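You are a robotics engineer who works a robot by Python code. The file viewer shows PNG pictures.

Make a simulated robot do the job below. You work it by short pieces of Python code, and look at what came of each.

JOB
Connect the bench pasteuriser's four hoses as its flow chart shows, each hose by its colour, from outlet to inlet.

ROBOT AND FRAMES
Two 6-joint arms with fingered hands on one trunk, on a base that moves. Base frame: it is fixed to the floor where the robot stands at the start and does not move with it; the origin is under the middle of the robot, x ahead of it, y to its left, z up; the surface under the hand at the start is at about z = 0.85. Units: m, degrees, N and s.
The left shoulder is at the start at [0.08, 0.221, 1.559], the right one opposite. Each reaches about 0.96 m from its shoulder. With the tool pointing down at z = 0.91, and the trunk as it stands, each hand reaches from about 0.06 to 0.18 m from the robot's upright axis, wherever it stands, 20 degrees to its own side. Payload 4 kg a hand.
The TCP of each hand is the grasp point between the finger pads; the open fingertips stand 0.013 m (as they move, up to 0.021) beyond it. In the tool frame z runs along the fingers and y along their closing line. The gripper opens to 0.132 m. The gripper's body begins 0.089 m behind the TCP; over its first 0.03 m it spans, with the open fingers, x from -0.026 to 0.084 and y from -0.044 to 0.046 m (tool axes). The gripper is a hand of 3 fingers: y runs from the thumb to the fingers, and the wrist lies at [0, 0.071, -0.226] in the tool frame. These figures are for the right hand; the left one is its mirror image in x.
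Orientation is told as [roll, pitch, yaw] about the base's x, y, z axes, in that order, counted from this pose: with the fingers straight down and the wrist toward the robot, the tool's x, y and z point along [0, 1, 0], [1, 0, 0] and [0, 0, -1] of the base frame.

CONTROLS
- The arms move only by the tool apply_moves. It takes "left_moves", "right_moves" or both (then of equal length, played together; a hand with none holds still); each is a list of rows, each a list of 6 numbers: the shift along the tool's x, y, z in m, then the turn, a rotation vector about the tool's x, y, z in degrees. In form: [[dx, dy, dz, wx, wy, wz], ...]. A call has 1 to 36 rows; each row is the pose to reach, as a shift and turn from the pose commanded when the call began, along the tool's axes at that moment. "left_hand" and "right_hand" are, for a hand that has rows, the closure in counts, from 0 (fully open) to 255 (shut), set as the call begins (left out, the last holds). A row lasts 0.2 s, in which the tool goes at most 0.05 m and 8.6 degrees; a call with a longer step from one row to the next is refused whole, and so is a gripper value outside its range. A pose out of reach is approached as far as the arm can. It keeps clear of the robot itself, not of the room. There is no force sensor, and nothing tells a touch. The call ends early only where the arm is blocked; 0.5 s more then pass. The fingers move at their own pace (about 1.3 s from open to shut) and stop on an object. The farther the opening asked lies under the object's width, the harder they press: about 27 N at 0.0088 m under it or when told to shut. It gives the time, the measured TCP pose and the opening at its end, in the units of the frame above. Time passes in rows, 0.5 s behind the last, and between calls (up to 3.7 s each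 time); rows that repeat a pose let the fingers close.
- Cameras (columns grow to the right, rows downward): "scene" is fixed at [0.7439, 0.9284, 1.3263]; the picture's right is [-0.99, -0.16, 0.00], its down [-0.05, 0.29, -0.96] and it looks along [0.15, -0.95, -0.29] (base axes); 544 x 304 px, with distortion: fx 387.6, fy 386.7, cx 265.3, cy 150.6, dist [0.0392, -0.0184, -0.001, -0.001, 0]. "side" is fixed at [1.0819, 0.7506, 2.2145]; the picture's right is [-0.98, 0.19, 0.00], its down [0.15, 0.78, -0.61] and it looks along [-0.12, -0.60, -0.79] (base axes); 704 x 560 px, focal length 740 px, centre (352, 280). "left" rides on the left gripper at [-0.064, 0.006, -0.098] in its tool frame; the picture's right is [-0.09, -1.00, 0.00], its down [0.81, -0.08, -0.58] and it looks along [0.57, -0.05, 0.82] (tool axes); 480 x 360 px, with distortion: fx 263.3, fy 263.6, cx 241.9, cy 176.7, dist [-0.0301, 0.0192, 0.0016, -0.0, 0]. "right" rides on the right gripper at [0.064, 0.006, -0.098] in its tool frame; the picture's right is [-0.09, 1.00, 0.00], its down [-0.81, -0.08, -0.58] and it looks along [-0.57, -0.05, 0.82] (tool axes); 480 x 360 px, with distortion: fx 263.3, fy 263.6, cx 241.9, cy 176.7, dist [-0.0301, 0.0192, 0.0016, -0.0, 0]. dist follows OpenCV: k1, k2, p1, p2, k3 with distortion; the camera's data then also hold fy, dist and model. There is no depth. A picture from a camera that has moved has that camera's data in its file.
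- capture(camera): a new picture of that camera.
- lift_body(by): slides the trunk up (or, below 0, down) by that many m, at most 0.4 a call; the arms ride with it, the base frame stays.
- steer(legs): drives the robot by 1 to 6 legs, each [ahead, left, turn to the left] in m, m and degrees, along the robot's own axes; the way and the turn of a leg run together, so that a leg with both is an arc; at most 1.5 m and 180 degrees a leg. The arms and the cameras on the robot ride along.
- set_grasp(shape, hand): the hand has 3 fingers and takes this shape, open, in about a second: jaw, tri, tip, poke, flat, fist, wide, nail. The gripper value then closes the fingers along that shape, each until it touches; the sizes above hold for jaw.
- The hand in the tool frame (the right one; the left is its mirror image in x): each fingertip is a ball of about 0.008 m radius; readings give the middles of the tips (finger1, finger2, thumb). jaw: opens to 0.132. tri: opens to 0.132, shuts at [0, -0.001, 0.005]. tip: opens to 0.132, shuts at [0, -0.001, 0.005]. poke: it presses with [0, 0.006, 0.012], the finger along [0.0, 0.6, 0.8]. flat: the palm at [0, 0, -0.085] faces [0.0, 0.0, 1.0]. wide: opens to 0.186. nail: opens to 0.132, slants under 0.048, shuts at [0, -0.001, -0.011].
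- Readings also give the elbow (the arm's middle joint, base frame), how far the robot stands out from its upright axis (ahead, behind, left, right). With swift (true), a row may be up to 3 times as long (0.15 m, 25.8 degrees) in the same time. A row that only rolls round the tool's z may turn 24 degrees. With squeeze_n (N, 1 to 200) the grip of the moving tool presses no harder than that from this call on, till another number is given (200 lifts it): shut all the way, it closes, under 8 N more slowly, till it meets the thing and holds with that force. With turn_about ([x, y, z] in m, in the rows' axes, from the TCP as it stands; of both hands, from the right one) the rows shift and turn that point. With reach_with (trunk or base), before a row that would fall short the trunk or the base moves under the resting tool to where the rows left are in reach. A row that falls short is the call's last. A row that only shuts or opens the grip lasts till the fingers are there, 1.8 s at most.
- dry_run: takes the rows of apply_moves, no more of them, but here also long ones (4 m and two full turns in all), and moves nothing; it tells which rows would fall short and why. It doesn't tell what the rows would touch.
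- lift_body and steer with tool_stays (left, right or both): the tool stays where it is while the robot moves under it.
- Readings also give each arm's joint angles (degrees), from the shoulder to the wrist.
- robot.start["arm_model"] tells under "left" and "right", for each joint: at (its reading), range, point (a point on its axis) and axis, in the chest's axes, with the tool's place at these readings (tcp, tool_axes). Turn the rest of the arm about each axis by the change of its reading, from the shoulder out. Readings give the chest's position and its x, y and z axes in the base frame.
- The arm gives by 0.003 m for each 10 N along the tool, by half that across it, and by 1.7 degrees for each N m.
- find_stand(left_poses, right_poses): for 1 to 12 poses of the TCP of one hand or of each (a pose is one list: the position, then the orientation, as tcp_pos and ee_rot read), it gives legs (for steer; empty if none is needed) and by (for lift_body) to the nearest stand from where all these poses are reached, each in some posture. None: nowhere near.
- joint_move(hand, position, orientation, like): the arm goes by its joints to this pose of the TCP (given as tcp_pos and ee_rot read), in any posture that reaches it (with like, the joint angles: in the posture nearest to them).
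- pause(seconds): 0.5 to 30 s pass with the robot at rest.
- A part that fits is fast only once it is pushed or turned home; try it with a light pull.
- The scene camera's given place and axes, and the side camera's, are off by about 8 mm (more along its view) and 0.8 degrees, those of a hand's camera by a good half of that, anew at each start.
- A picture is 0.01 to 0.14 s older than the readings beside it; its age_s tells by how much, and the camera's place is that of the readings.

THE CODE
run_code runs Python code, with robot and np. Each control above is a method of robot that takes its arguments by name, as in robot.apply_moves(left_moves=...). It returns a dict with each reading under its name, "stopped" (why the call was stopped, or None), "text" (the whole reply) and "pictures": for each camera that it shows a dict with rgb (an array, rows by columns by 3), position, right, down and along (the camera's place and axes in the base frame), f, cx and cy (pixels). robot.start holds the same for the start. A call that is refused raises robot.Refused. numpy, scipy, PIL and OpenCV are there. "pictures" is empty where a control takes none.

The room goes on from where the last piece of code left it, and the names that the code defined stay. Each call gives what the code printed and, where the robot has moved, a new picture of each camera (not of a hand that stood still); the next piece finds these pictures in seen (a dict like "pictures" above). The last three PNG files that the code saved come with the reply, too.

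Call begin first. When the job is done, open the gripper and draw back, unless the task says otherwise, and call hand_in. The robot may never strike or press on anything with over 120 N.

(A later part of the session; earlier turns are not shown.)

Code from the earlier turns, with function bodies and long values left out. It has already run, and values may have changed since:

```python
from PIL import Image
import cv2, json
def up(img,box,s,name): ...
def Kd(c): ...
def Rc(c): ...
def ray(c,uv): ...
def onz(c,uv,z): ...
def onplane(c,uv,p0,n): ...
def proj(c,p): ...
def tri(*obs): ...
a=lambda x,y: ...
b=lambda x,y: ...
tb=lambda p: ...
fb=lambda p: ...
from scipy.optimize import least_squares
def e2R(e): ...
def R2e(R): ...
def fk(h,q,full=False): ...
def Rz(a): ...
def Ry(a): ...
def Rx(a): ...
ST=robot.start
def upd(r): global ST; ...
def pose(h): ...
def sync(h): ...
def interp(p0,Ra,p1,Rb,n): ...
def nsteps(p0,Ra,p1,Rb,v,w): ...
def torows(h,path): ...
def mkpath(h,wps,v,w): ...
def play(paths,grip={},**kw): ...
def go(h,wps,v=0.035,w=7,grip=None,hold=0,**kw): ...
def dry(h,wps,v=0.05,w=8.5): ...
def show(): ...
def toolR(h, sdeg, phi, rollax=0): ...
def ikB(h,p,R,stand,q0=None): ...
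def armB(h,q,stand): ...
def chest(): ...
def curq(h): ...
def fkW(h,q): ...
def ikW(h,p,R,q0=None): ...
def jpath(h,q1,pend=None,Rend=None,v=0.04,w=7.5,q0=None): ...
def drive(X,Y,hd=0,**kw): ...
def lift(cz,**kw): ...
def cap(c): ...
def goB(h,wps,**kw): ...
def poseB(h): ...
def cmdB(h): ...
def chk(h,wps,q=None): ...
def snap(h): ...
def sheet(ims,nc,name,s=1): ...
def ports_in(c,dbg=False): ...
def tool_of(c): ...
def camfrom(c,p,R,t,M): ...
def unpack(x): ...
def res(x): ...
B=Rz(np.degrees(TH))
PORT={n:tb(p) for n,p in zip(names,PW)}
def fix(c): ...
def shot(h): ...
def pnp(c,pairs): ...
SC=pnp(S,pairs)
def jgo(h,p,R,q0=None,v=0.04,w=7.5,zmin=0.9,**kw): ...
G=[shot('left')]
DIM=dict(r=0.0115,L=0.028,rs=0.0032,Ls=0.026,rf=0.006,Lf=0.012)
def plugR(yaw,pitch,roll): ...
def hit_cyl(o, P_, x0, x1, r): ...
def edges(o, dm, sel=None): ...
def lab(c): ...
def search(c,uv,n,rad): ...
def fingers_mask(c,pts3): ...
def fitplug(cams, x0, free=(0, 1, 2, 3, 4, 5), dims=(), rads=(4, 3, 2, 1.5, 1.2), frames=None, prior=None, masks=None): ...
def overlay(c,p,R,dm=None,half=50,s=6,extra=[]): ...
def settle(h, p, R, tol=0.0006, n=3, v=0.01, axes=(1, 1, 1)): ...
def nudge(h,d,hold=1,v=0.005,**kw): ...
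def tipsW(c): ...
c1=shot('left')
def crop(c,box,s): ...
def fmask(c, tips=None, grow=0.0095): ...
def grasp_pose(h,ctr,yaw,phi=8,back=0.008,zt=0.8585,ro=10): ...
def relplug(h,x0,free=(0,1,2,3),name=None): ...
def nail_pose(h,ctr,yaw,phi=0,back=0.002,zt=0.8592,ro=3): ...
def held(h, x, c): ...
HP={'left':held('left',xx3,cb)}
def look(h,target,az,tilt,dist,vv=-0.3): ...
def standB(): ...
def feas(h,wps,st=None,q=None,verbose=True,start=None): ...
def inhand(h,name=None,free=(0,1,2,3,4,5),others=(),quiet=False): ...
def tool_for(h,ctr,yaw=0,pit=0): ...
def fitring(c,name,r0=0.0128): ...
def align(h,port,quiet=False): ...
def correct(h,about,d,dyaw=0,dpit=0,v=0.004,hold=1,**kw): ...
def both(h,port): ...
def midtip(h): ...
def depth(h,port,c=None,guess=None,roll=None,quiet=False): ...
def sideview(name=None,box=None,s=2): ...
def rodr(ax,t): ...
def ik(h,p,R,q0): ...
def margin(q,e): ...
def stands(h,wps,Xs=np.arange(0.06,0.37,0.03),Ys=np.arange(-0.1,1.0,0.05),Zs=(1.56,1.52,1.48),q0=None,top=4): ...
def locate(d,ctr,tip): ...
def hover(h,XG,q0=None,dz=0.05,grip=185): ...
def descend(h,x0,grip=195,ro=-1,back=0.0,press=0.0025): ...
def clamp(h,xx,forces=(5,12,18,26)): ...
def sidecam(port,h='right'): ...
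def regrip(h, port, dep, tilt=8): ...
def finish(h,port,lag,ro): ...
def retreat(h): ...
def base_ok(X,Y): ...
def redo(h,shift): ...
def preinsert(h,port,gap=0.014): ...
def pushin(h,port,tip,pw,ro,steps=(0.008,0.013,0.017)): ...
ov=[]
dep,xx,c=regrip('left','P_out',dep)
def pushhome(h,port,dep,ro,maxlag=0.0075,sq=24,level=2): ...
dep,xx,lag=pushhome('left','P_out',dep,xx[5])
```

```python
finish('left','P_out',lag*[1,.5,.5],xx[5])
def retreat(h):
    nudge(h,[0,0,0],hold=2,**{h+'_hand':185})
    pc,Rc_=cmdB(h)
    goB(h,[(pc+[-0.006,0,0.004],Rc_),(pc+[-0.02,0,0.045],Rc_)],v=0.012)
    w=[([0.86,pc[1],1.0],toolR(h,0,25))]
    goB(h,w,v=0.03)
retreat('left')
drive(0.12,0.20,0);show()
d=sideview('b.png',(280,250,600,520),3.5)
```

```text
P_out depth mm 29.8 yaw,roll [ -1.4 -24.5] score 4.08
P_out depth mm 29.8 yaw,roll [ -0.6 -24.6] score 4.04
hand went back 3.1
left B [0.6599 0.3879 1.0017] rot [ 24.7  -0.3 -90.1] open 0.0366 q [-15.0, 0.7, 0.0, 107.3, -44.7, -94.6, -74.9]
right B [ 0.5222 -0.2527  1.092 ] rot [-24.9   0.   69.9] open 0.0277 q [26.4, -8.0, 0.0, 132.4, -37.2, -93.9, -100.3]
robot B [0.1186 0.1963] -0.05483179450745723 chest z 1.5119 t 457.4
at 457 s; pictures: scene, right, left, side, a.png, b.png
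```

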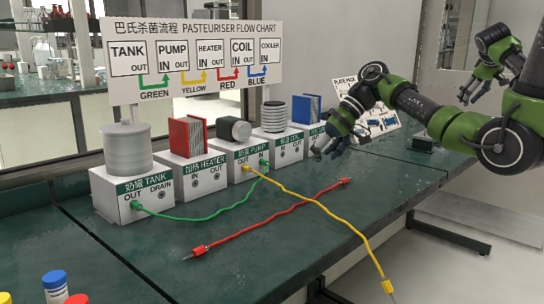

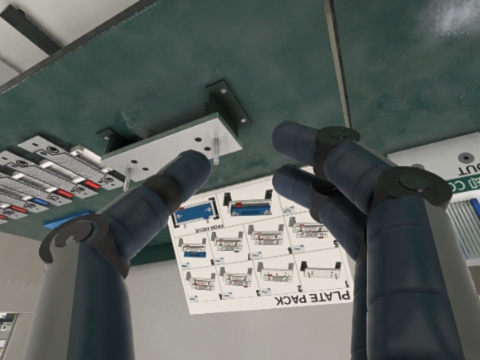

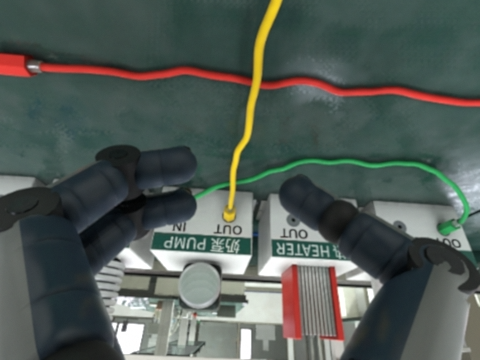

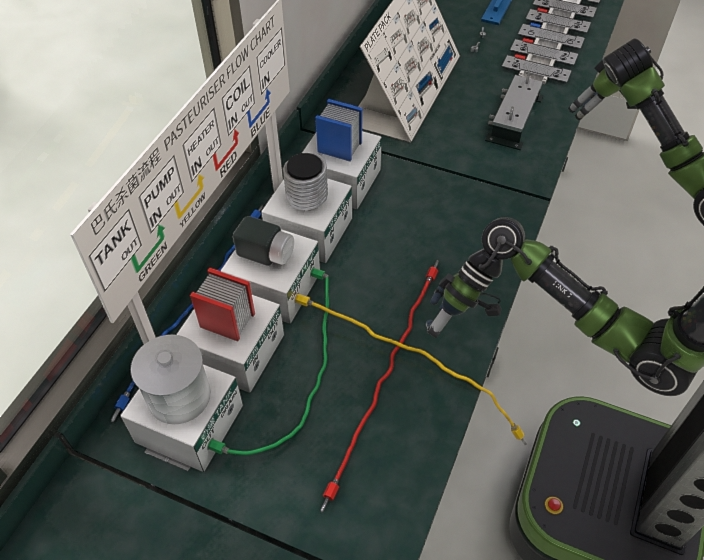

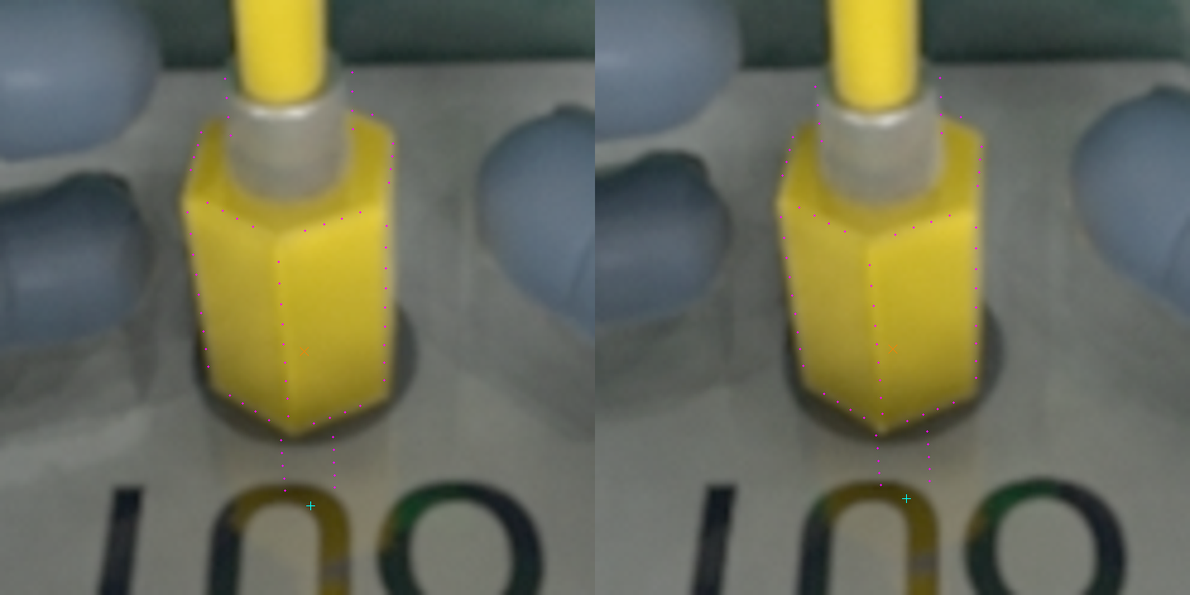

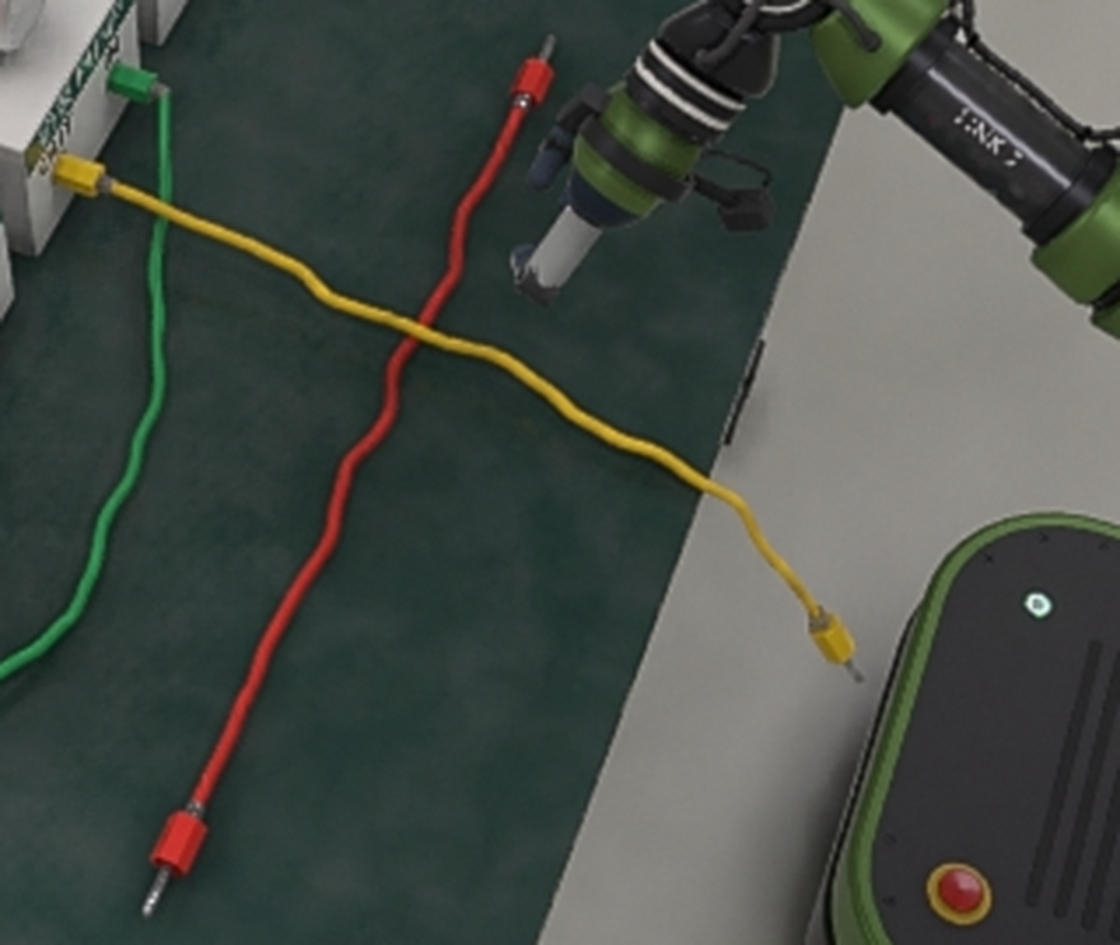

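```python
sc=dict(SC);sc['rgb']=cap('scene')['rgb'];sc.pop('lab',None)
up(sc['rgb'],(360,250,414,304),12,'a.png')
pc_=tb(tri((d,(517.5,432)),(sc,(387,286.5)))[0]);pf_=tb(tri((d,(513.6,426)),(sc,(383.5,279)))[0]);ph_=tb(tri((d,(490.5,393)),(sc,(366,242)))[0]);print(pc_,pf_,ph_)
s0=(pc_-pf_);s0/=np.linalg.norm(s0);print(s0)
x0=np.r_[pc_,np.degrees(np.arctan2(s0[1],s0[0])),-np.degrees(np.arcsin(s0[2])),0]
xh,dm,e_=fitplug([d,sc],x0,rads=(2,1.5,1),free=(0,1,2,3,4));print(x0,xh,e_)
sheet([overlay(k,fb(xh[:3]),B@plugR(*xh[3:]),half=25,s=12) for k in(d,sc)],2,'a.png')
```

```text
[0.4279 0.4314 0.7466] [0.4398 0.4278 0.7591] [0.5061 0.4041 0.8196]
[-0.672   0.2057 -0.7115]
[  0.4279   0.4314   0.7466 162.9832  45.3546   0.    ] [  0.4298   0.4293   0.7461 169.133   51.159    0.    ] 0.35605121035305387
at 457 s; pictures: a.png
```

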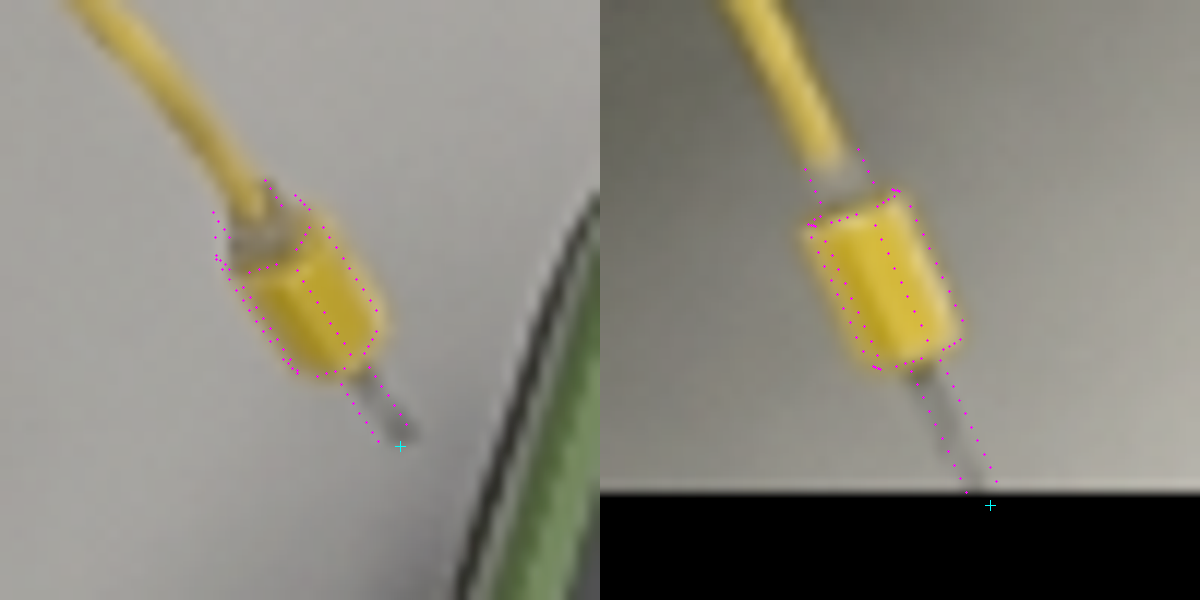

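```python
def gripR(h,yaw,pit,ro,phi): return plugR(yaw,pit,ro)@toolR(h,0,phi)
def gpose(h,ctr,yaw,pit,ro,phi,up_=0):
    R=gripR(h,yaw,pit,ro,phi);return np.array(ctr)+R[:,2]*(0.0115-up_),R
PH=12
for ro in(-20,0,20):
    W=[gpose('left',xh[:3],169,51,ro,PH,0.07),gpose('left',xh[:3],169,51,ro,PH),gpose('left',[0.42,0.44,0.85],165,25,ro-10,PH),gpose('left',[0.47,0.56,0.93],135,10,-25,PH),gpose('left',[0.60,0.68,0.96],90,0,-25,PH),gpose('left',[0.72,0.68,0.96],50,0,-15,PH)]
    for n in(3,6):
        print(ro,n,stands('left',W[:n],Xs=np.arange(-0.15,0.13,0.05),Ys=np.arange(0,0.7,0.1),Zs=(1.56,1.5,1.44),q0=[0,0,0,80,40,-50,90]))
```

```text
-20 3 [(11.8, 29.3, 0.1, 0.2, 1.5), (11.8, 28.5, 0.1, 0.2, 1.56), (11.8, 18.2, 0.1, 0.2, 1.44), (11.5, 31.0, 0.05, 0.2, 1.5)]
-20 6 [(9.7, 9.8, 0.1, 0.2, 1.56), (1.8, 3.0, 0.0, 0.3, 1.5), (-0.2, 0.0, 0.1, 0.2, 1.5), (-0.5, 0.0, 0.05, 0.2, 1.5)]
0 3 [(11.8, 28.7, 0.1, 0.2, 1.56), (11.8, 21.9, 0.1, 0.2, 1.5), (11.8, 15.7, 0.1, 0.2, 1.44), (11.5, 30.6, 0.05, 0.2, 1.56)]
0 6 [(9.7, 9.8, 0.1, 0.2, 1.56), (8.9, 9.9, 0.05, 0.3, 1.56), (7.4, 8.3, 0.1, 0.3, 1.56), (4.9, 6.6, 0.05, 0.4, 1.56)]
20 3 [(11.2, 22.0, 0.1, 0.3, 1.56), (11.2, 15.5, 0.1, 0.3, 1.5), (11.0, 20.1, 0.05, 0.3, 1.5), (11.0, 13.7, 0.05, 0.3, 1.44)]
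20 6 [(9.6, 9.8, 0.1, 0.2, 1.56), (8.9, 9.9, 0.05, 0.3, 1.56), (7.4, 8.3, 0.1, 0.3, 1.56), (4.9, 6.6, 0.05, 0.4, 1.56)]
at 457 s; pictures: none, as the robot has not moved
```

```python
lift(1.56);drive(0.05,0.28,0);show()
p,R=gpose('left',xh[:3],169,51,0,PH,0.075)
q1,e1=ikW('left',fb([0.40,0.44,0.98]),B@R,[0,0,0,80,40,-50,90]);print(q1,e1,p)
path=jpath('left',q1);print(np.array([tb(a_) for a_,b_ in path])[::3])
```

```text
left B [0.594  0.4728 1.0476] rot [ 24.6  -0.2 -89.9] open 0.0366 q [-15.0, 0.8, 0.0, 107.3, -44.6, -94.7, -75.0]
right B [ 0.4587 -0.1686  1.1383] rot [-24.7   0.   69.9] open 0.0277 q [26.3, -7.7, 0.0, 132.3, -37.3, -94.1, -100.3]
robot B [0.0472 0.2839] -0.25483179450745297 chest z 1.5593 t 460.5
[ 14.0104 -35.3527   0.     118.8003  53.9957 -76.6188  40.2703] 2.3629848457616712e-05 [0.3905 0.4369 0.7954]
[[0.5904 0.4697 1.0388]
 [0.5776 0.4613 1.0178]
 [0.5626 0.4553 1.0041]
 [0.5457 0.4526 0.9955]
 [0.5265 0.4531 0.9899]
 [0.5044 0.4554 0.9856]
 [0.479  0.4571 0.9817]
 [0.4507 0.4556 0.9787]
 [0.4204 0.4485 0.978 ]]
at 460 s; pictures: scene, right, left, side
```

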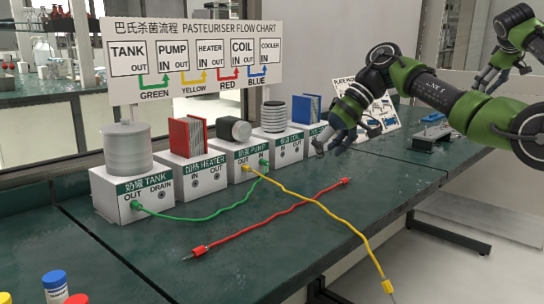

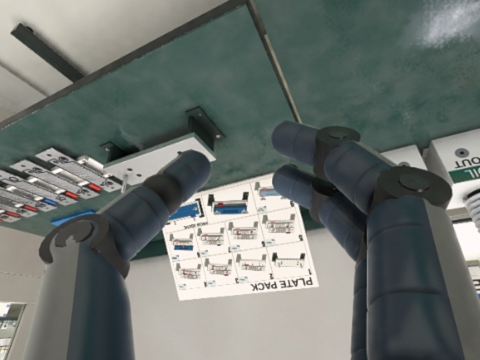

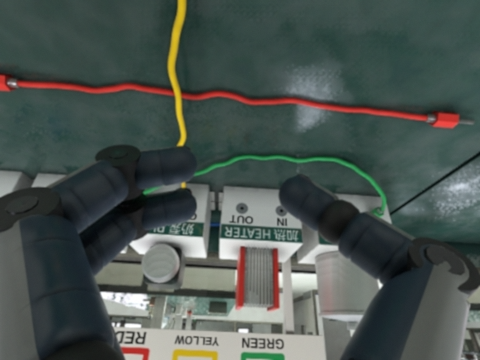

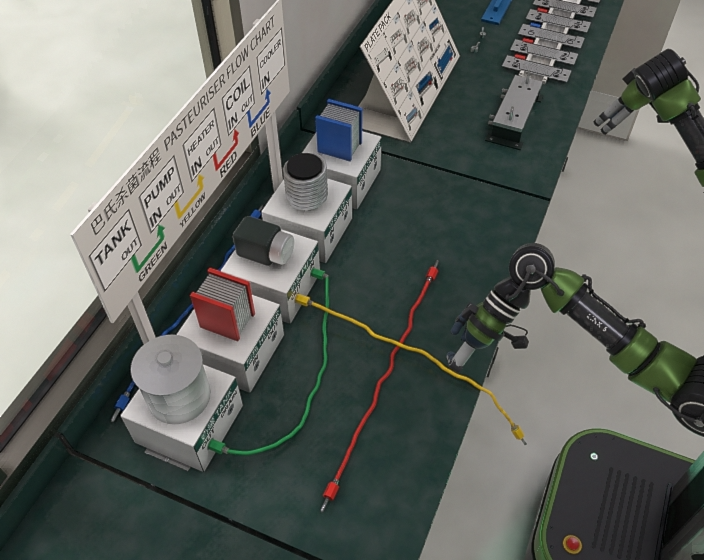

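```python
jgo('left',[0.40,0.44,0.98],R,[0,0,0,80,40,-50,90])
p,R=gpose('left',xh[:3],169,51,0,PH,0.06)
w=[([0.385,0.44,0.86],R),(p,R)];ok,q=feas('left',w)
goB('left',w,v=0.02,grip=170,hold=2)
def fitfree(h,x0,rolls=(0,20,40),others=()):
    c=shot(h);c['tips']=ST[h+'_fingertips'];best=None;m=[fmask(c)]+[None]*len(others)
    for ro in rolls:
        x=np.array(x0,float);x[5]+=ro
        xx,dm,e_=fitplug([c]+list(others),x,masks=m,rads=(7,5,3,2,1.5,1.2))
        p,R=fb(xx[:3]),B@plugR(*xx[3:]);Pn,T,kind,_=edges(R.T@(c['position']-p),DIM)
        uv=proj(c,Pn@R.T+p);t=proj(c,(Pn+T*.001)@R.T+p)-uv;t/=np.linalg.norm(t,axis=1)[:,None]
        dd,gr=search(c,uv,np.c_[-t[:,1],t[:,0]],0.8);sc_=np.minimum(gr,.06).sum()
        if best is None or sc_>best[0]: best=(sc_,xx,e_)
    xx=best[1];p,R=fb(xx[:3]),B@plugR(*xx[3:]);print(xx,round(best[0],2),round(best[2],2),'tips',((tipsW(c)-p)@(B@plugR(*xx[3:5],0))*1000).round(1).tolist())
    c['ov']=overlay(c,p,R,half=60,s=6,extra=tipsW(c));return xx,c
xh2,c=fitfree('left',xh);Image.fromarray(c['ov']).save('a.png')
```

```text
left [ 0.05  0.28 -0.25  1.56] [0.385 0.44  0.86 ] [ 14. -31.   0.  95.  59. -66.  24.] 0.0 True
left [ 0.05  0.28 -0.25  1.56] [0.3998 0.4351 0.7838] [ 11. -21.   0.  74.  66. -58.  13.] 0.0 True
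[  0.4333   0.4321   0.7451 174.4982  43.6966  31.0622] 3.69 0.16 tips [[-18.5, -31.1, 60.6], [6.2, -32.9, 63.3], [-2.2, 29.2, 67.3]]
at 470 s; pictures: scene, left, side, a.png
```

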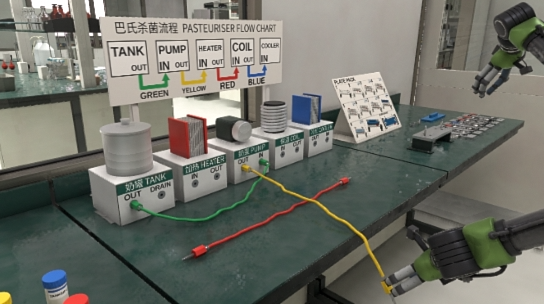

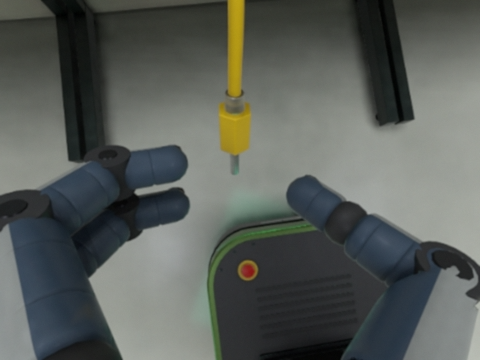

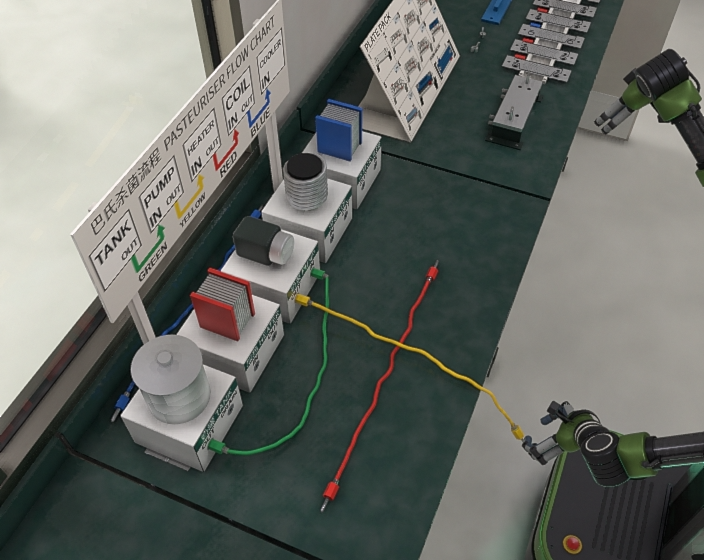

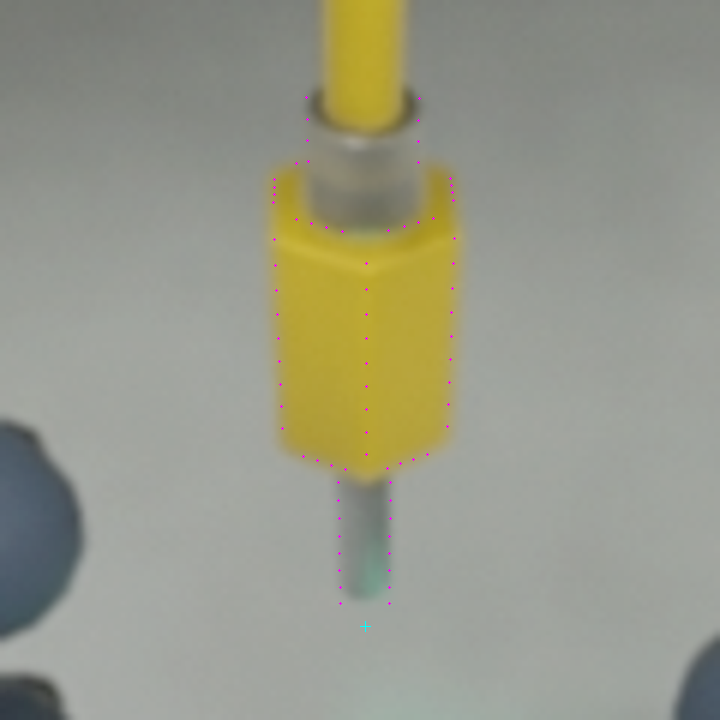

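```python
_edges0=edges;USE_TIP=[True]
def edges(o,dm,sel=None):
    if not USE_TIP[0]: return _edges0(o,dm,sel)
    Pn,T,kind,s2=_edges0(o,dm,sel)
    cen=np.array([dm['L']/2+dm['Ls']-dm['rs'],0,0]);v=o-cen;v/=np.linalg.norm(v);f=np.array([1.,0,0])-v*v[0];f/=np.linalg.norm(f);n=np.cross(v,f)
    an=np.radians([-45,-25,-10,0,10,25,45])
    return np.vstack([Pn,cen+dm['rs']*(np.cos(an)[:,None]*f+np.sin(an)[:,None]*n)]),np.vstack([T,-np.sin(an)[:,None]*f+np.cos(an)[:,None]*n]),np.r_[kind,[4]*7],s2
_depth0=depth
def depth(*a_,**k):
    USE_TIP[0]=False
    try: return _depth0(*a_,**k)
    finally: USE_TIP[0]=True
cA=c
xh2,dm,e_=fitplug([cA],np.r_[xh[:3]+[0.002,0.002,0],172,50,30],rads=(5,3,2,1.5,1.2));print(xh2,e_)
p,R=gpose('left',xh2[:3],xh2[3],xh2[4],0,PH,0.02)
goB('left',[(p,R)],v=0.012,hold=1)
xh3,c=fitfree('left',xh2,rolls=(0,))
xh4,dm,e_=fitplug([cA,c],xh3);print(xh4,e_)
sheet([c['ov'],overlay(cA,fb(xh2[:3]),B@plugR(*xh2[3:]),half=60,s=6)],2,'a.png')
```

```text
[  0.4337   0.4321   0.7467 174.8027  50.2167  31.1198] 0.2968000083321884
[  0.4313   0.4324   0.7481 174.4815  45.7403  30.2492] 3.5 0.22 tips [[-14.4, -30.5, 17.3], [10.2, -30.2, 21.3], [-2.7, 31.2, 20.1]]
[  0.4317   0.4324   0.7493 174.4331  43.5702  29.988 ] 0.27717746211035604
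at 472 s; pictures: scene, left, side, a.png
```

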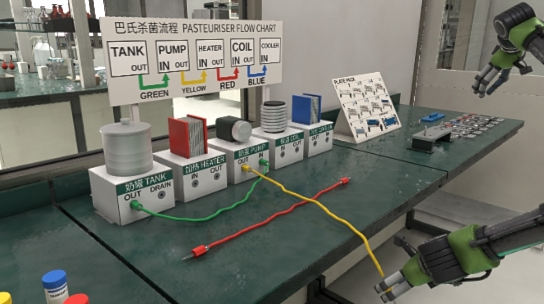

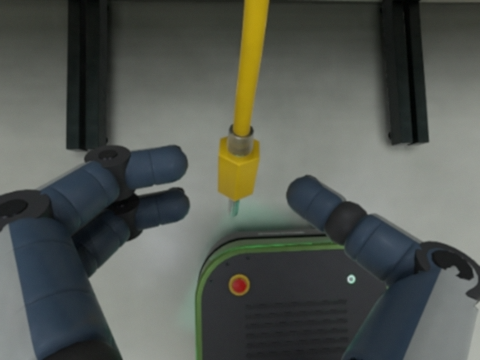

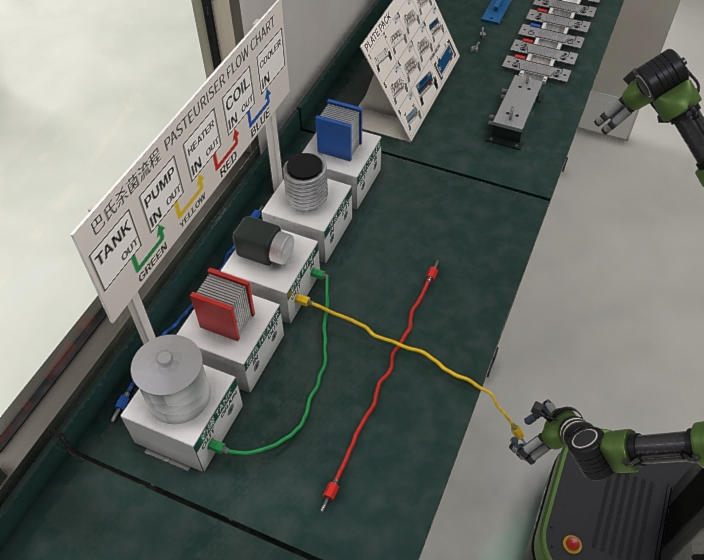

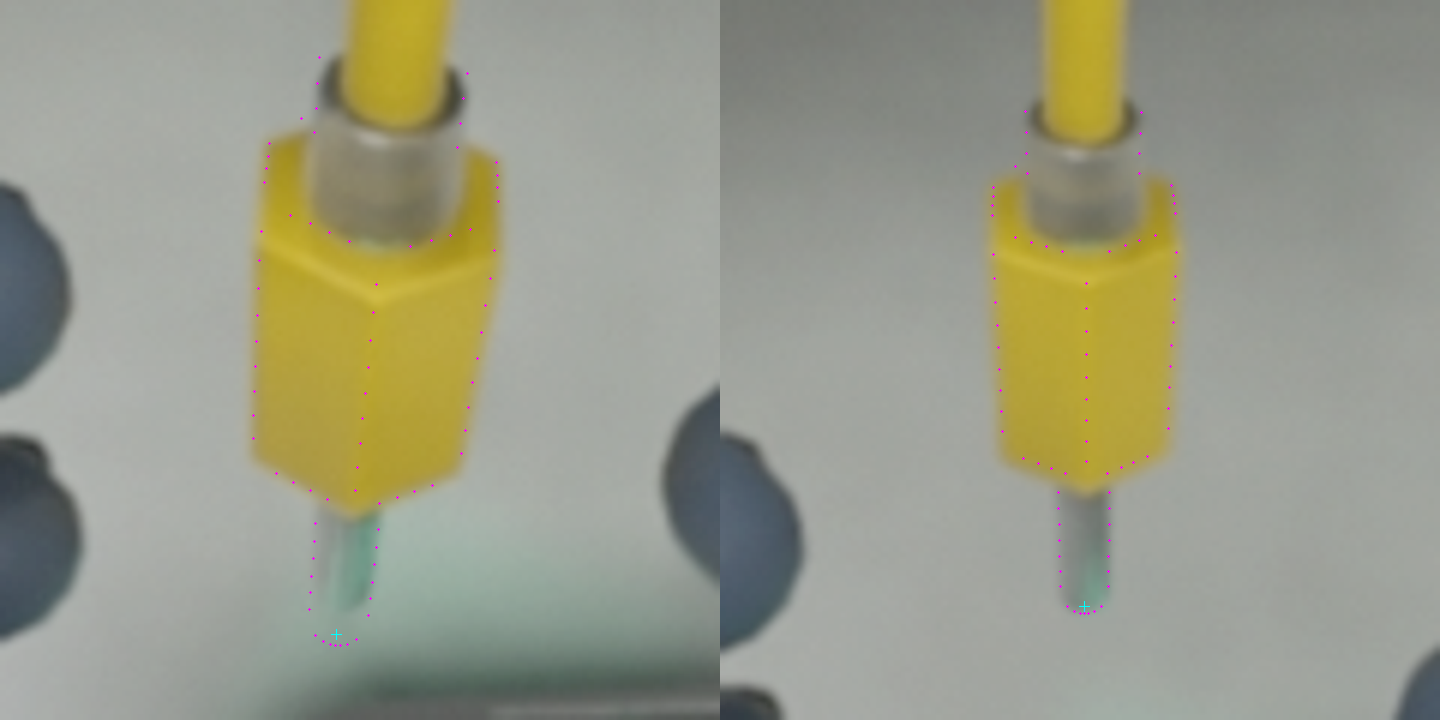

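```python
def search2(c,uv,n,rad,kind,ref):
    ts=np.arange(-rad-1.25,rad+1.26,.125);Q=uv[:,None]+n[:,None]*ts[None,:,None];tg=np.c_[-n[:,1],n[:,0]]
    I=sum(cv2.remap(lab(c),(Q[...,0]+k*tg[:,:1]).astype(np.float32),(Q[...,1]+k*tg[:,1:]).astype(np.float32),cv2.INTER_CUBIC) for k in(-1,0,1))/3
    g=np.linalg.norm(I[:,14:-6]-I[:,6:-14],axis=2);t2=ts[10:-10]
    ch=I/np.maximum(I.sum(2,keepdims=True),.05)-1/3;col=(ch@ref)/(ref@ref)
    lo=np.minimum(col[:,20:],col[:,:-20]);hi=np.maximum(col[:,20:],col[:,:-20])
    wt=np.where((kind==1)[:,None],np.clip((lo-.7)/.15,0,1)*np.clip((.45-(hi-lo))/.15,0,1),np.where((kind==0)[:,None],np.clip((hi-.5)/.2,0,1)*np.clip((.75-lo)/.2,0,1),np.clip((.6-hi)/.2,0,1)))
    sm=np.exp(-.5*(t2/(rad*1.2))**2)
    pk=np.zeros_like(g,bool);pk[:,1:-1]=(g[:,1:-1]>=g[:,2:])&(g[:,1:-1]>=g[:,:-2])
    j=np.argmax(g*wt*sm*pk,1);r_=np.arange(len(j))
    return t2[j],(g*wt*pk)[r_,j]
def fitplug(cams,x0,free=(0,1,2,3,4,5),dims=(),rads=(4,3,2,1.5,1.2),frames=None,prior=None,masks=None):
    x=np.array(x0,float);dm=dict(DIM);free=list(free)
    W_=lambda x:(fb(x[:3]),B@plugR(*x[3:]))
    for rad in rads:
        data=[]
        for i,c in enumerate(cams):
            p,R=W_(x);o=R.T@(c['position']-p);Pn,T,kind,sel=edges(o,dm)
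            u0=proj(c,p+o/np.linalg.norm(o)@R.T*0.0).round().astype(int);I=np.median(lab(c)[max(u0[1]-2,0):u0[1]+3,max(u0[0]-2,0):u0[0]+3].reshape(-1,3),0);ref=I/I.sum()-1/3
            uv=proj(c,Pn@R.T+p);t=proj(c,(Pn+T*.001)@R.T+p)-uv;t/=np.linalg.norm(t,axis=1)[:,None];n=np.c_[-t[:,1],t[:,0]]
            d,g=search2(c,uv,n,rad,kind,ref);w=np.clip((g-0.008)/0.03,0,1)
            if masks and masks[i] is not None: w*=~masks[i][np.clip(uv[:,1].round().astype(int),0,masks[i].shape[0]-1),np.clip(uv[:,0].round().astype(int),0,masks[i].shape[1]-1)]
            data.append((sel,uv+n*d[:,None],n,np.nan_to_num(w)))
        def f(z):
            xx=x.copy();xx[free]=z[:len(free)];d2=dict(dm);d2.update(dict(zip(dims,z[len(free):])));r=[]
            for i,c in enumerate(cams):
                sel,tg,n,w=data[i];p,R=W_(xx);Pn=edges(R.T@(c['position']-p),d2,sel)[0]
                r.append(((proj(c,Pn@R.T+p)-tg)*n).sum(1)*w)
            if prior is not None: r.append((xx-np.array(x0))/np.array(prior)*.3)
            return np.concatenate(r)
        s=least_squares(f,np.r_[x[free],[dm[k] for k in dims]],loss='soft_l1',f_scale=0.3,x_scale=np.r_[np.array([.001]*3+[1]*3)[free],[.001]*len(dims)],max_nfev=12)
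        x[free]=s.x[:len(free)];dm.update(dict(zip(dims,s.x[len(free):])))
    return x,dm,float(np.sqrt(np.mean(s.fun**2)))
x0=np.r_[0.432,0.4322,0.746,174.5,51,30]
xa,_,ea=fitplug([cA],x0);xb,_,eb=fitplug([c],x0);xh4,_,e_=fitplug([cA,c],x0);print(xa,ea,xb,eb,xh4,e_)
sheet([overlay(c,fb(xb[:3]),B@plugR(*xb[3:]),half=60,s=6),overlay(cA,fb(xa[:3]),B@plugR(*xa[3:]),half=60,s=6)],2,'a.png')
# check on plugs that lay flat
for k,x_ in((G[2],np.r_[0.5754,0.683,0.859,90,0,0]),(c1,np.r_[0.5764,0.6826,0.859,90,0,0])): print(fitplug([k],x_)[::2])
```

```text
[  0.4329   0.4322   0.7459 174.8735  52.3006  31.1409] 0.20374816575613194 [  0.4307   0.4324   0.7494 174.756   52.8731  31.6254] 0.2833739608910631 [  0.4314   0.4323   0.7491 174.7477  54.9638  31.9908] 0.34764720087907724
(array([ 0.5753,  0.6828,  0.8591, 90.2379, -0.1765,  1.563 ]), 0.2420479000831612)
(array([ 0.5764,  0.6822,  0.8591, 90.3289, -0.1722,  0.9883]), 0.28901850560605014)
at 472 s; pictures: a.png
```

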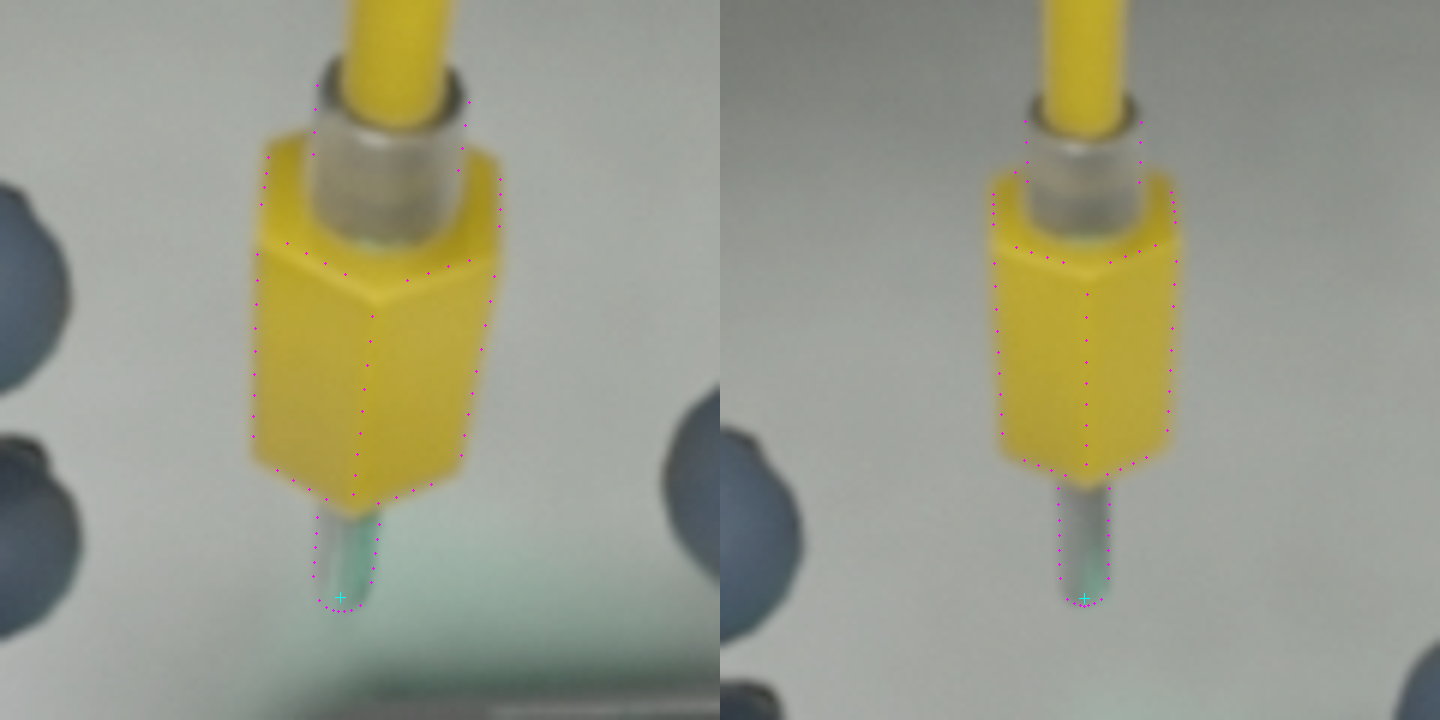

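```python
xg=np.r_[0.431,0.4323,0.7487,174.8,53,31.5];PH=10
p,R=gpose('left',xg[:3],xg[3],xg[4],1.5,PH,0.0)
pc,Rc_=cmdB('left');off=pc-tb(c['p']);print(off)
goB('left',[(p+off,R)],v=0.005,hold=1)
c=shot('left');c['tips']=ST['left_fingertips']
xg,_,e_=fitplug([c],xg,masks=[fmask(c)]);P_,R_p=fb(xg[:3]),B@plugR(xg[3],xg[4],xg[5]-30)
print(xg,e_,((tipsW(c)-P_)@R_p*1000).round(1))
Image.fromarray(overlay(c,P_,B@plugR(*xg[3:]),half=80,s=5,extra=tipsW(c))).save('a.png')
```

```text
[ 0.0028 -0.0001 -0.0009]
[  0.4314   0.4316   0.7502 174.6831  52.626   31.1093] 0.2830430886199546 [[-12.1 -31.2  -4.8]
 [ 12.3 -31.1   0.1]
 [ -0.5  30.4  -1. ]]
at 474 s; pictures: scene, left, side, a.png
```

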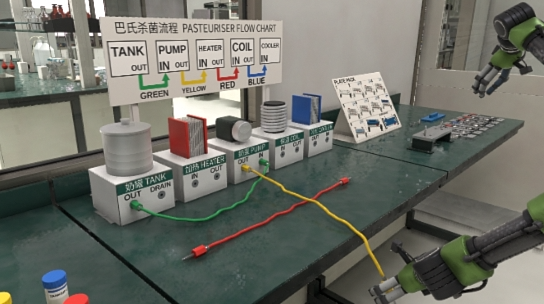

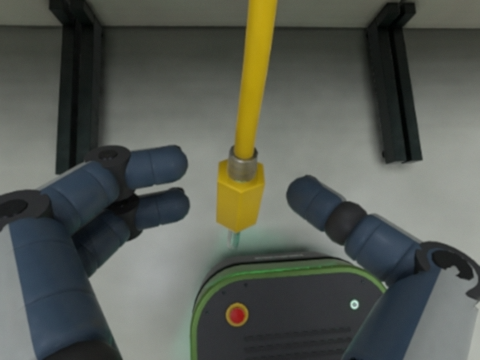

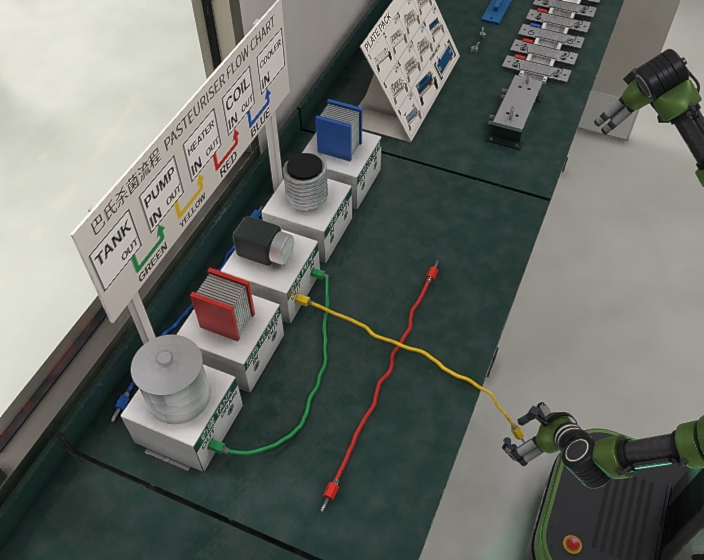

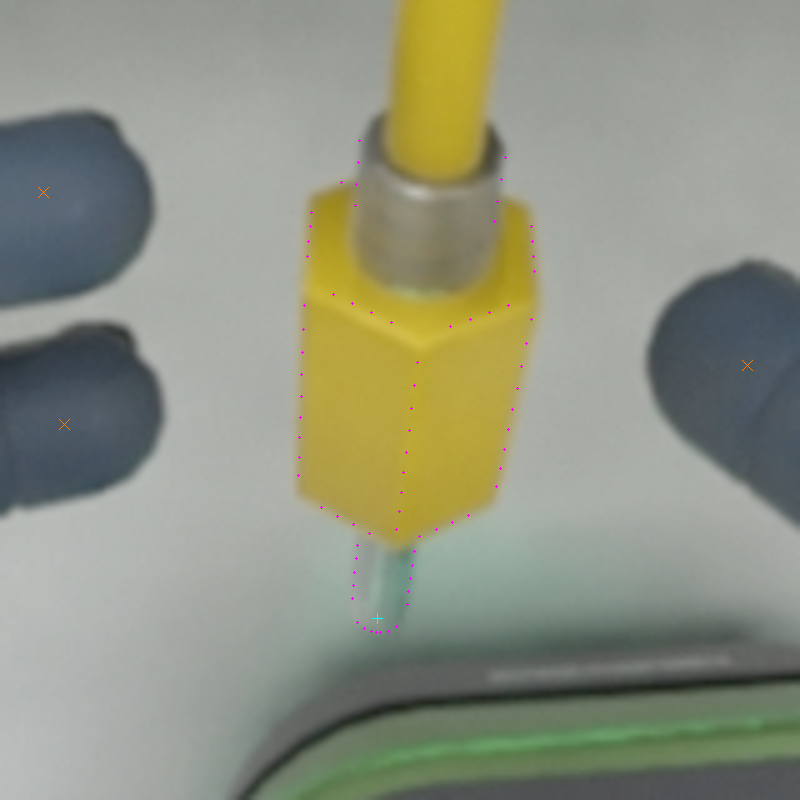

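```python
nudge('left',-poseB('left')[1][:,2]*0.0007,hold=0)
nudge('left',[0,0,0],left_hand=255,squeeze_n=6,hold=8)
nudge('left',[0,0,0],left_hand=255,squeeze_n=24,hold=5)
HP['left']=held('left',xg,c)
xx,c=inhand('left');Image.fromarray(c['ov']).save('a.png')
W=[gpose('left',[0.42,0.44,0.80],172,42,-5,PH),gpose('left',[0.425,0.45,0.87],163,25,-12,PH),gpose('left',[0.47,0.56,0.94],135,10,-25,PH),gpose('left',[0.60,0.68,0.96],90,0,-25,PH),gpose('left',[0.70,0.68,0.96],55,0,-15,PH)]
ok,q=feas('left',W)
```

```text
plug [  0.4329   0.4328   0.7574 174.0458  50.1921  31.1135] 0.0 tips [[-5.1, -2.0, -7.2], [19.4, -1.6, -3.9], [6.6, 3.1, -3.1]] open 0.0
left [ 0.05  0.28 -0.25  1.56] [0.4261 0.4401 0.7903] [  1. -20.   0.  79.  57. -49.  36.] 0.0 True
left [ 0.05  0.28 -0.25  1.56] [0.4284 0.4514 0.8591] [ -3. -18.   0.  97.  33. -73.  66.] 0.0 True
left [ 0.05  0.28 -0.25  1.56] [0.4733 0.5635 0.9295] [   7.   -9.    0.  102.   11. -104.   44.] 0.0 True
left [ 0.05  0.28 -0.25  1.56] [0.6048 0.682  0.9497] [  18.   13.    0.   79.  -12. -105.  -14.] 0.0 True
left [ 0.05  0.28 -0.25  1.56] [0.7035 0.68   0.9491] [ 14.  35.   0.  45. -24. -92. -42.] 0.0 True
at 479 s; pictures: scene, left, side, a.png
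```

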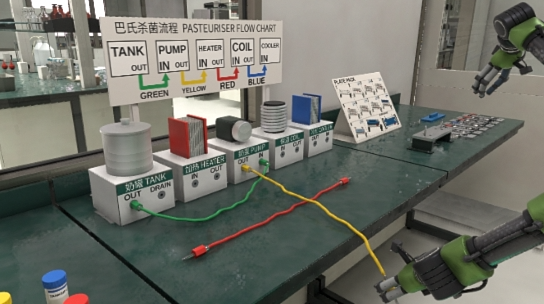

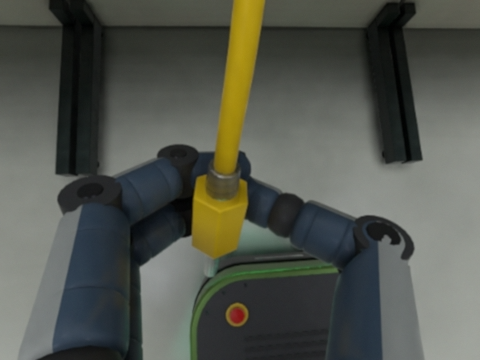

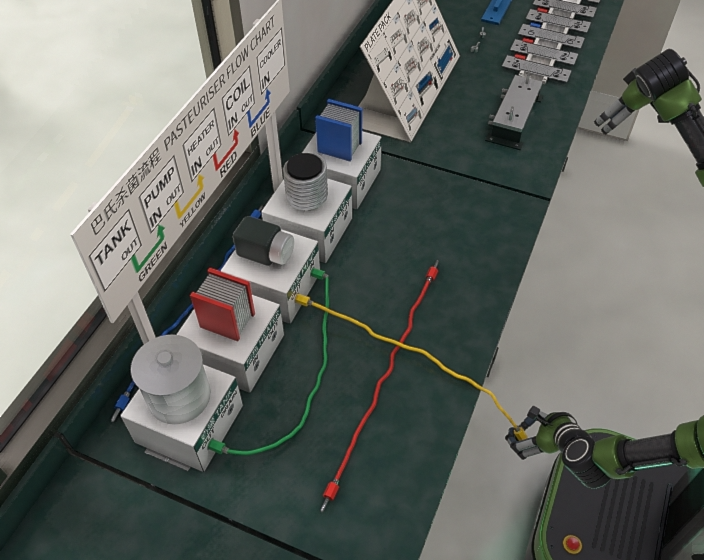

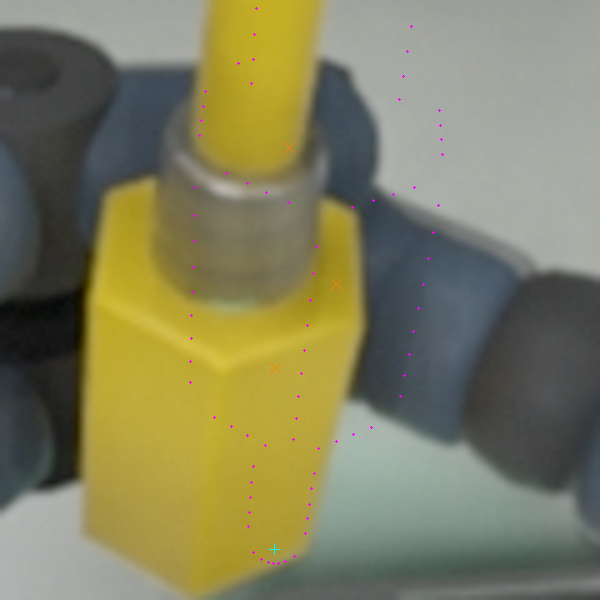

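```python
for g_ in(235,215,195,165): nudge('left',[0,0,0],left_hand=g_,squeeze_n=30,hold=2)
z_=poseB('left')[1][:,2];nudge('left',-z_*0.03,v=0.01);upd(robot.pause(seconds=3))
VV=[]
for dx,ph,upv in((0.0,10,0.03),(0.05,0,0.045),(-0.02,30,0.03)):
    p,R=gpose('left',xg[:3],xg[3],xg[4],1.5,ph,upv);p=p+plugR(*xg[3:])[:,0]*dx
    goB('left',[(p,R)],v=0.012,w=4,hold=1);VV.append(shot('left'))
sheet([k['rgb'] for k in VV],3,'b.png')
for k in VV:
    xa,_,ea=fitplug([k],xg,rads=(8,5,3,2,1.5,1.2));print(xa,ea)
xg2,dm,e_=fitplug(VV,xg,rads=(8,5,3,2,1.5,1.2),dims=('r','L'));print(xg2,dm,e_)
sheet([overlay(k,fb(xg2[:3]),B@plugR(*xg2[3:]),dm,half=55,s=4) for k in VV],3,'a.png')
```

```text
[  0.4256   0.4336   0.7539 174.297   48.3451  29.5621] 0.26069466604741565
[  0.425    0.4329   0.7594 175.1065  52.5836  30.1362] 0.2778894654222968
[  0.424    0.4328   0.7524 172.6428  38.8352  18.2086] 0.2974009388081762
[  0.4252   0.4334   0.7587 173.6757  49.4072  24.9995] {'r': np.float64(0.01065324345322932), 'L': np.float64(0.027847934887319695), 'rs': 0.003, 'Ls': 0.03, 'rf': 0.0055, 'Lf': 0.012} 0.3369517169531601
at 496 s; pictures: scene, left, side, b.png, a.png
```

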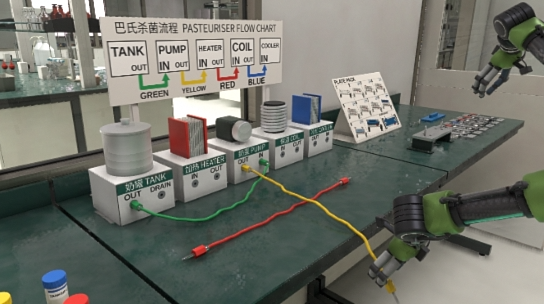

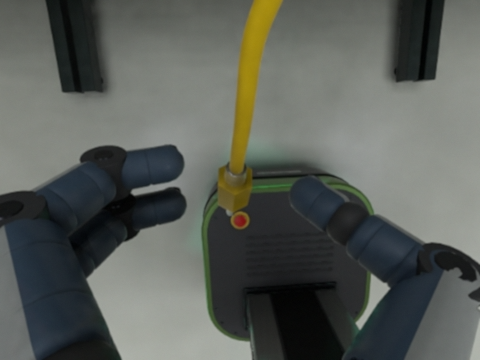

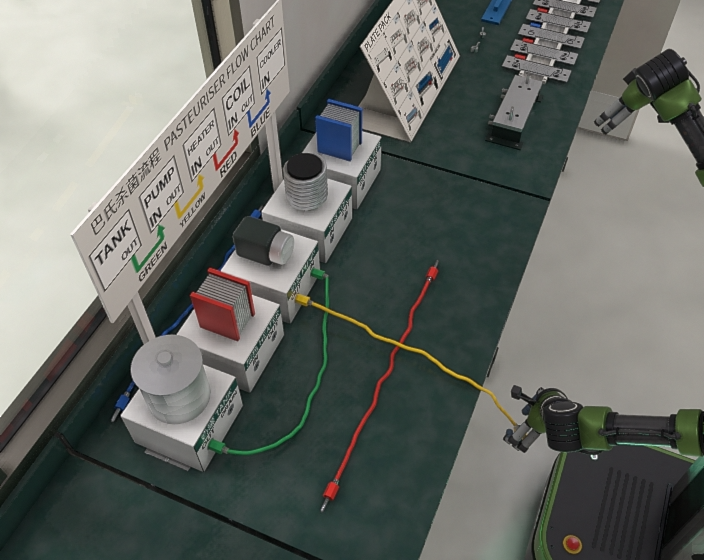

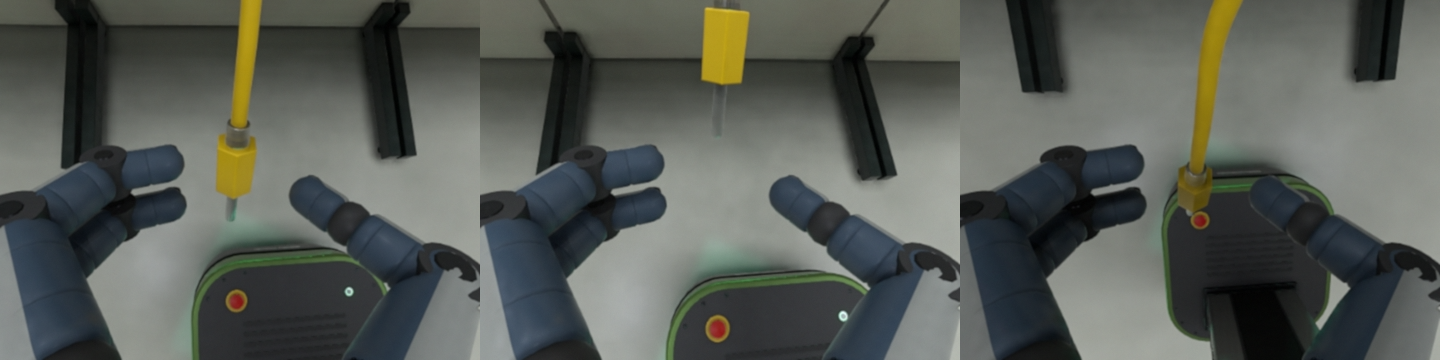

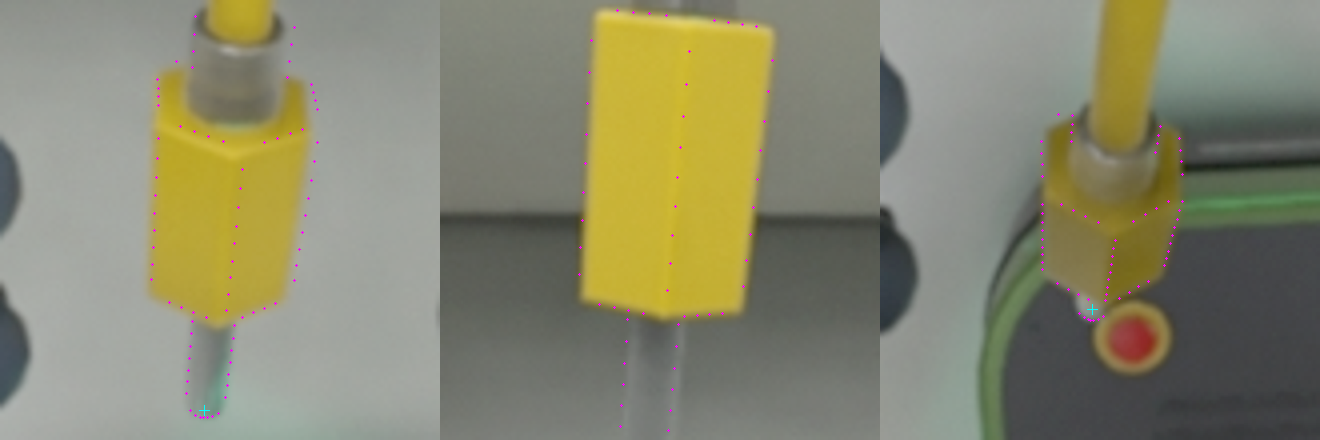

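```python
xg=np.r_[xg2[:3],174.3,50,29.5];PH=7
p,R=gpose('left',xg[:3],xg[3],xg[4],-0.5,PH,0.001)
pc,Rc_=cmdB('left');off=pc-tb(VV[-1]['p']);print(off)
goB('left',[(p+off-R[:,2]*0.03,R),(p+off,R)],v=0.008,w=4,hold=1)
c=shot('left');c['tips']=ST['left_fingertips'];print('pose err',tb(c['p'])-p)
xs,_,e_=fitplug([c],xg,masks=[fmask(c)]);print(xs)
for x_ in(xg,xs): print(((tipsW(c)-fb(x_[:3]))@(B@plugR(x_[3],x_[4],0))*1000).round(1).tolist())
Image.fromarray(overlay(c,fb(xg[:3]),B@plugR(*xg[3:]),half=80,s=5,extra=tipsW(c))).save('a.png')
up(cap('scene')['rgb'],(360,250,430,304),10,'b.png')
```

```text
[0.0003 0.0002 0.001 ]
pose err [-0.0004 -0.0007  0.0021]
[  0.4256   0.4329   0.7552 174.4363  48.5872  30.4855]
[[-13.4, -30.2, 0.8], [10.4, -30.8, 3.4], [-1.0, 33.6, 2.4]]
[[-15.8, -30.6, 3.7], [8.0, -31.3, 5.7], [-3.3, 33.1, 5.1]]
at 499 s; pictures: scene, left, side, a.png, b.png
```

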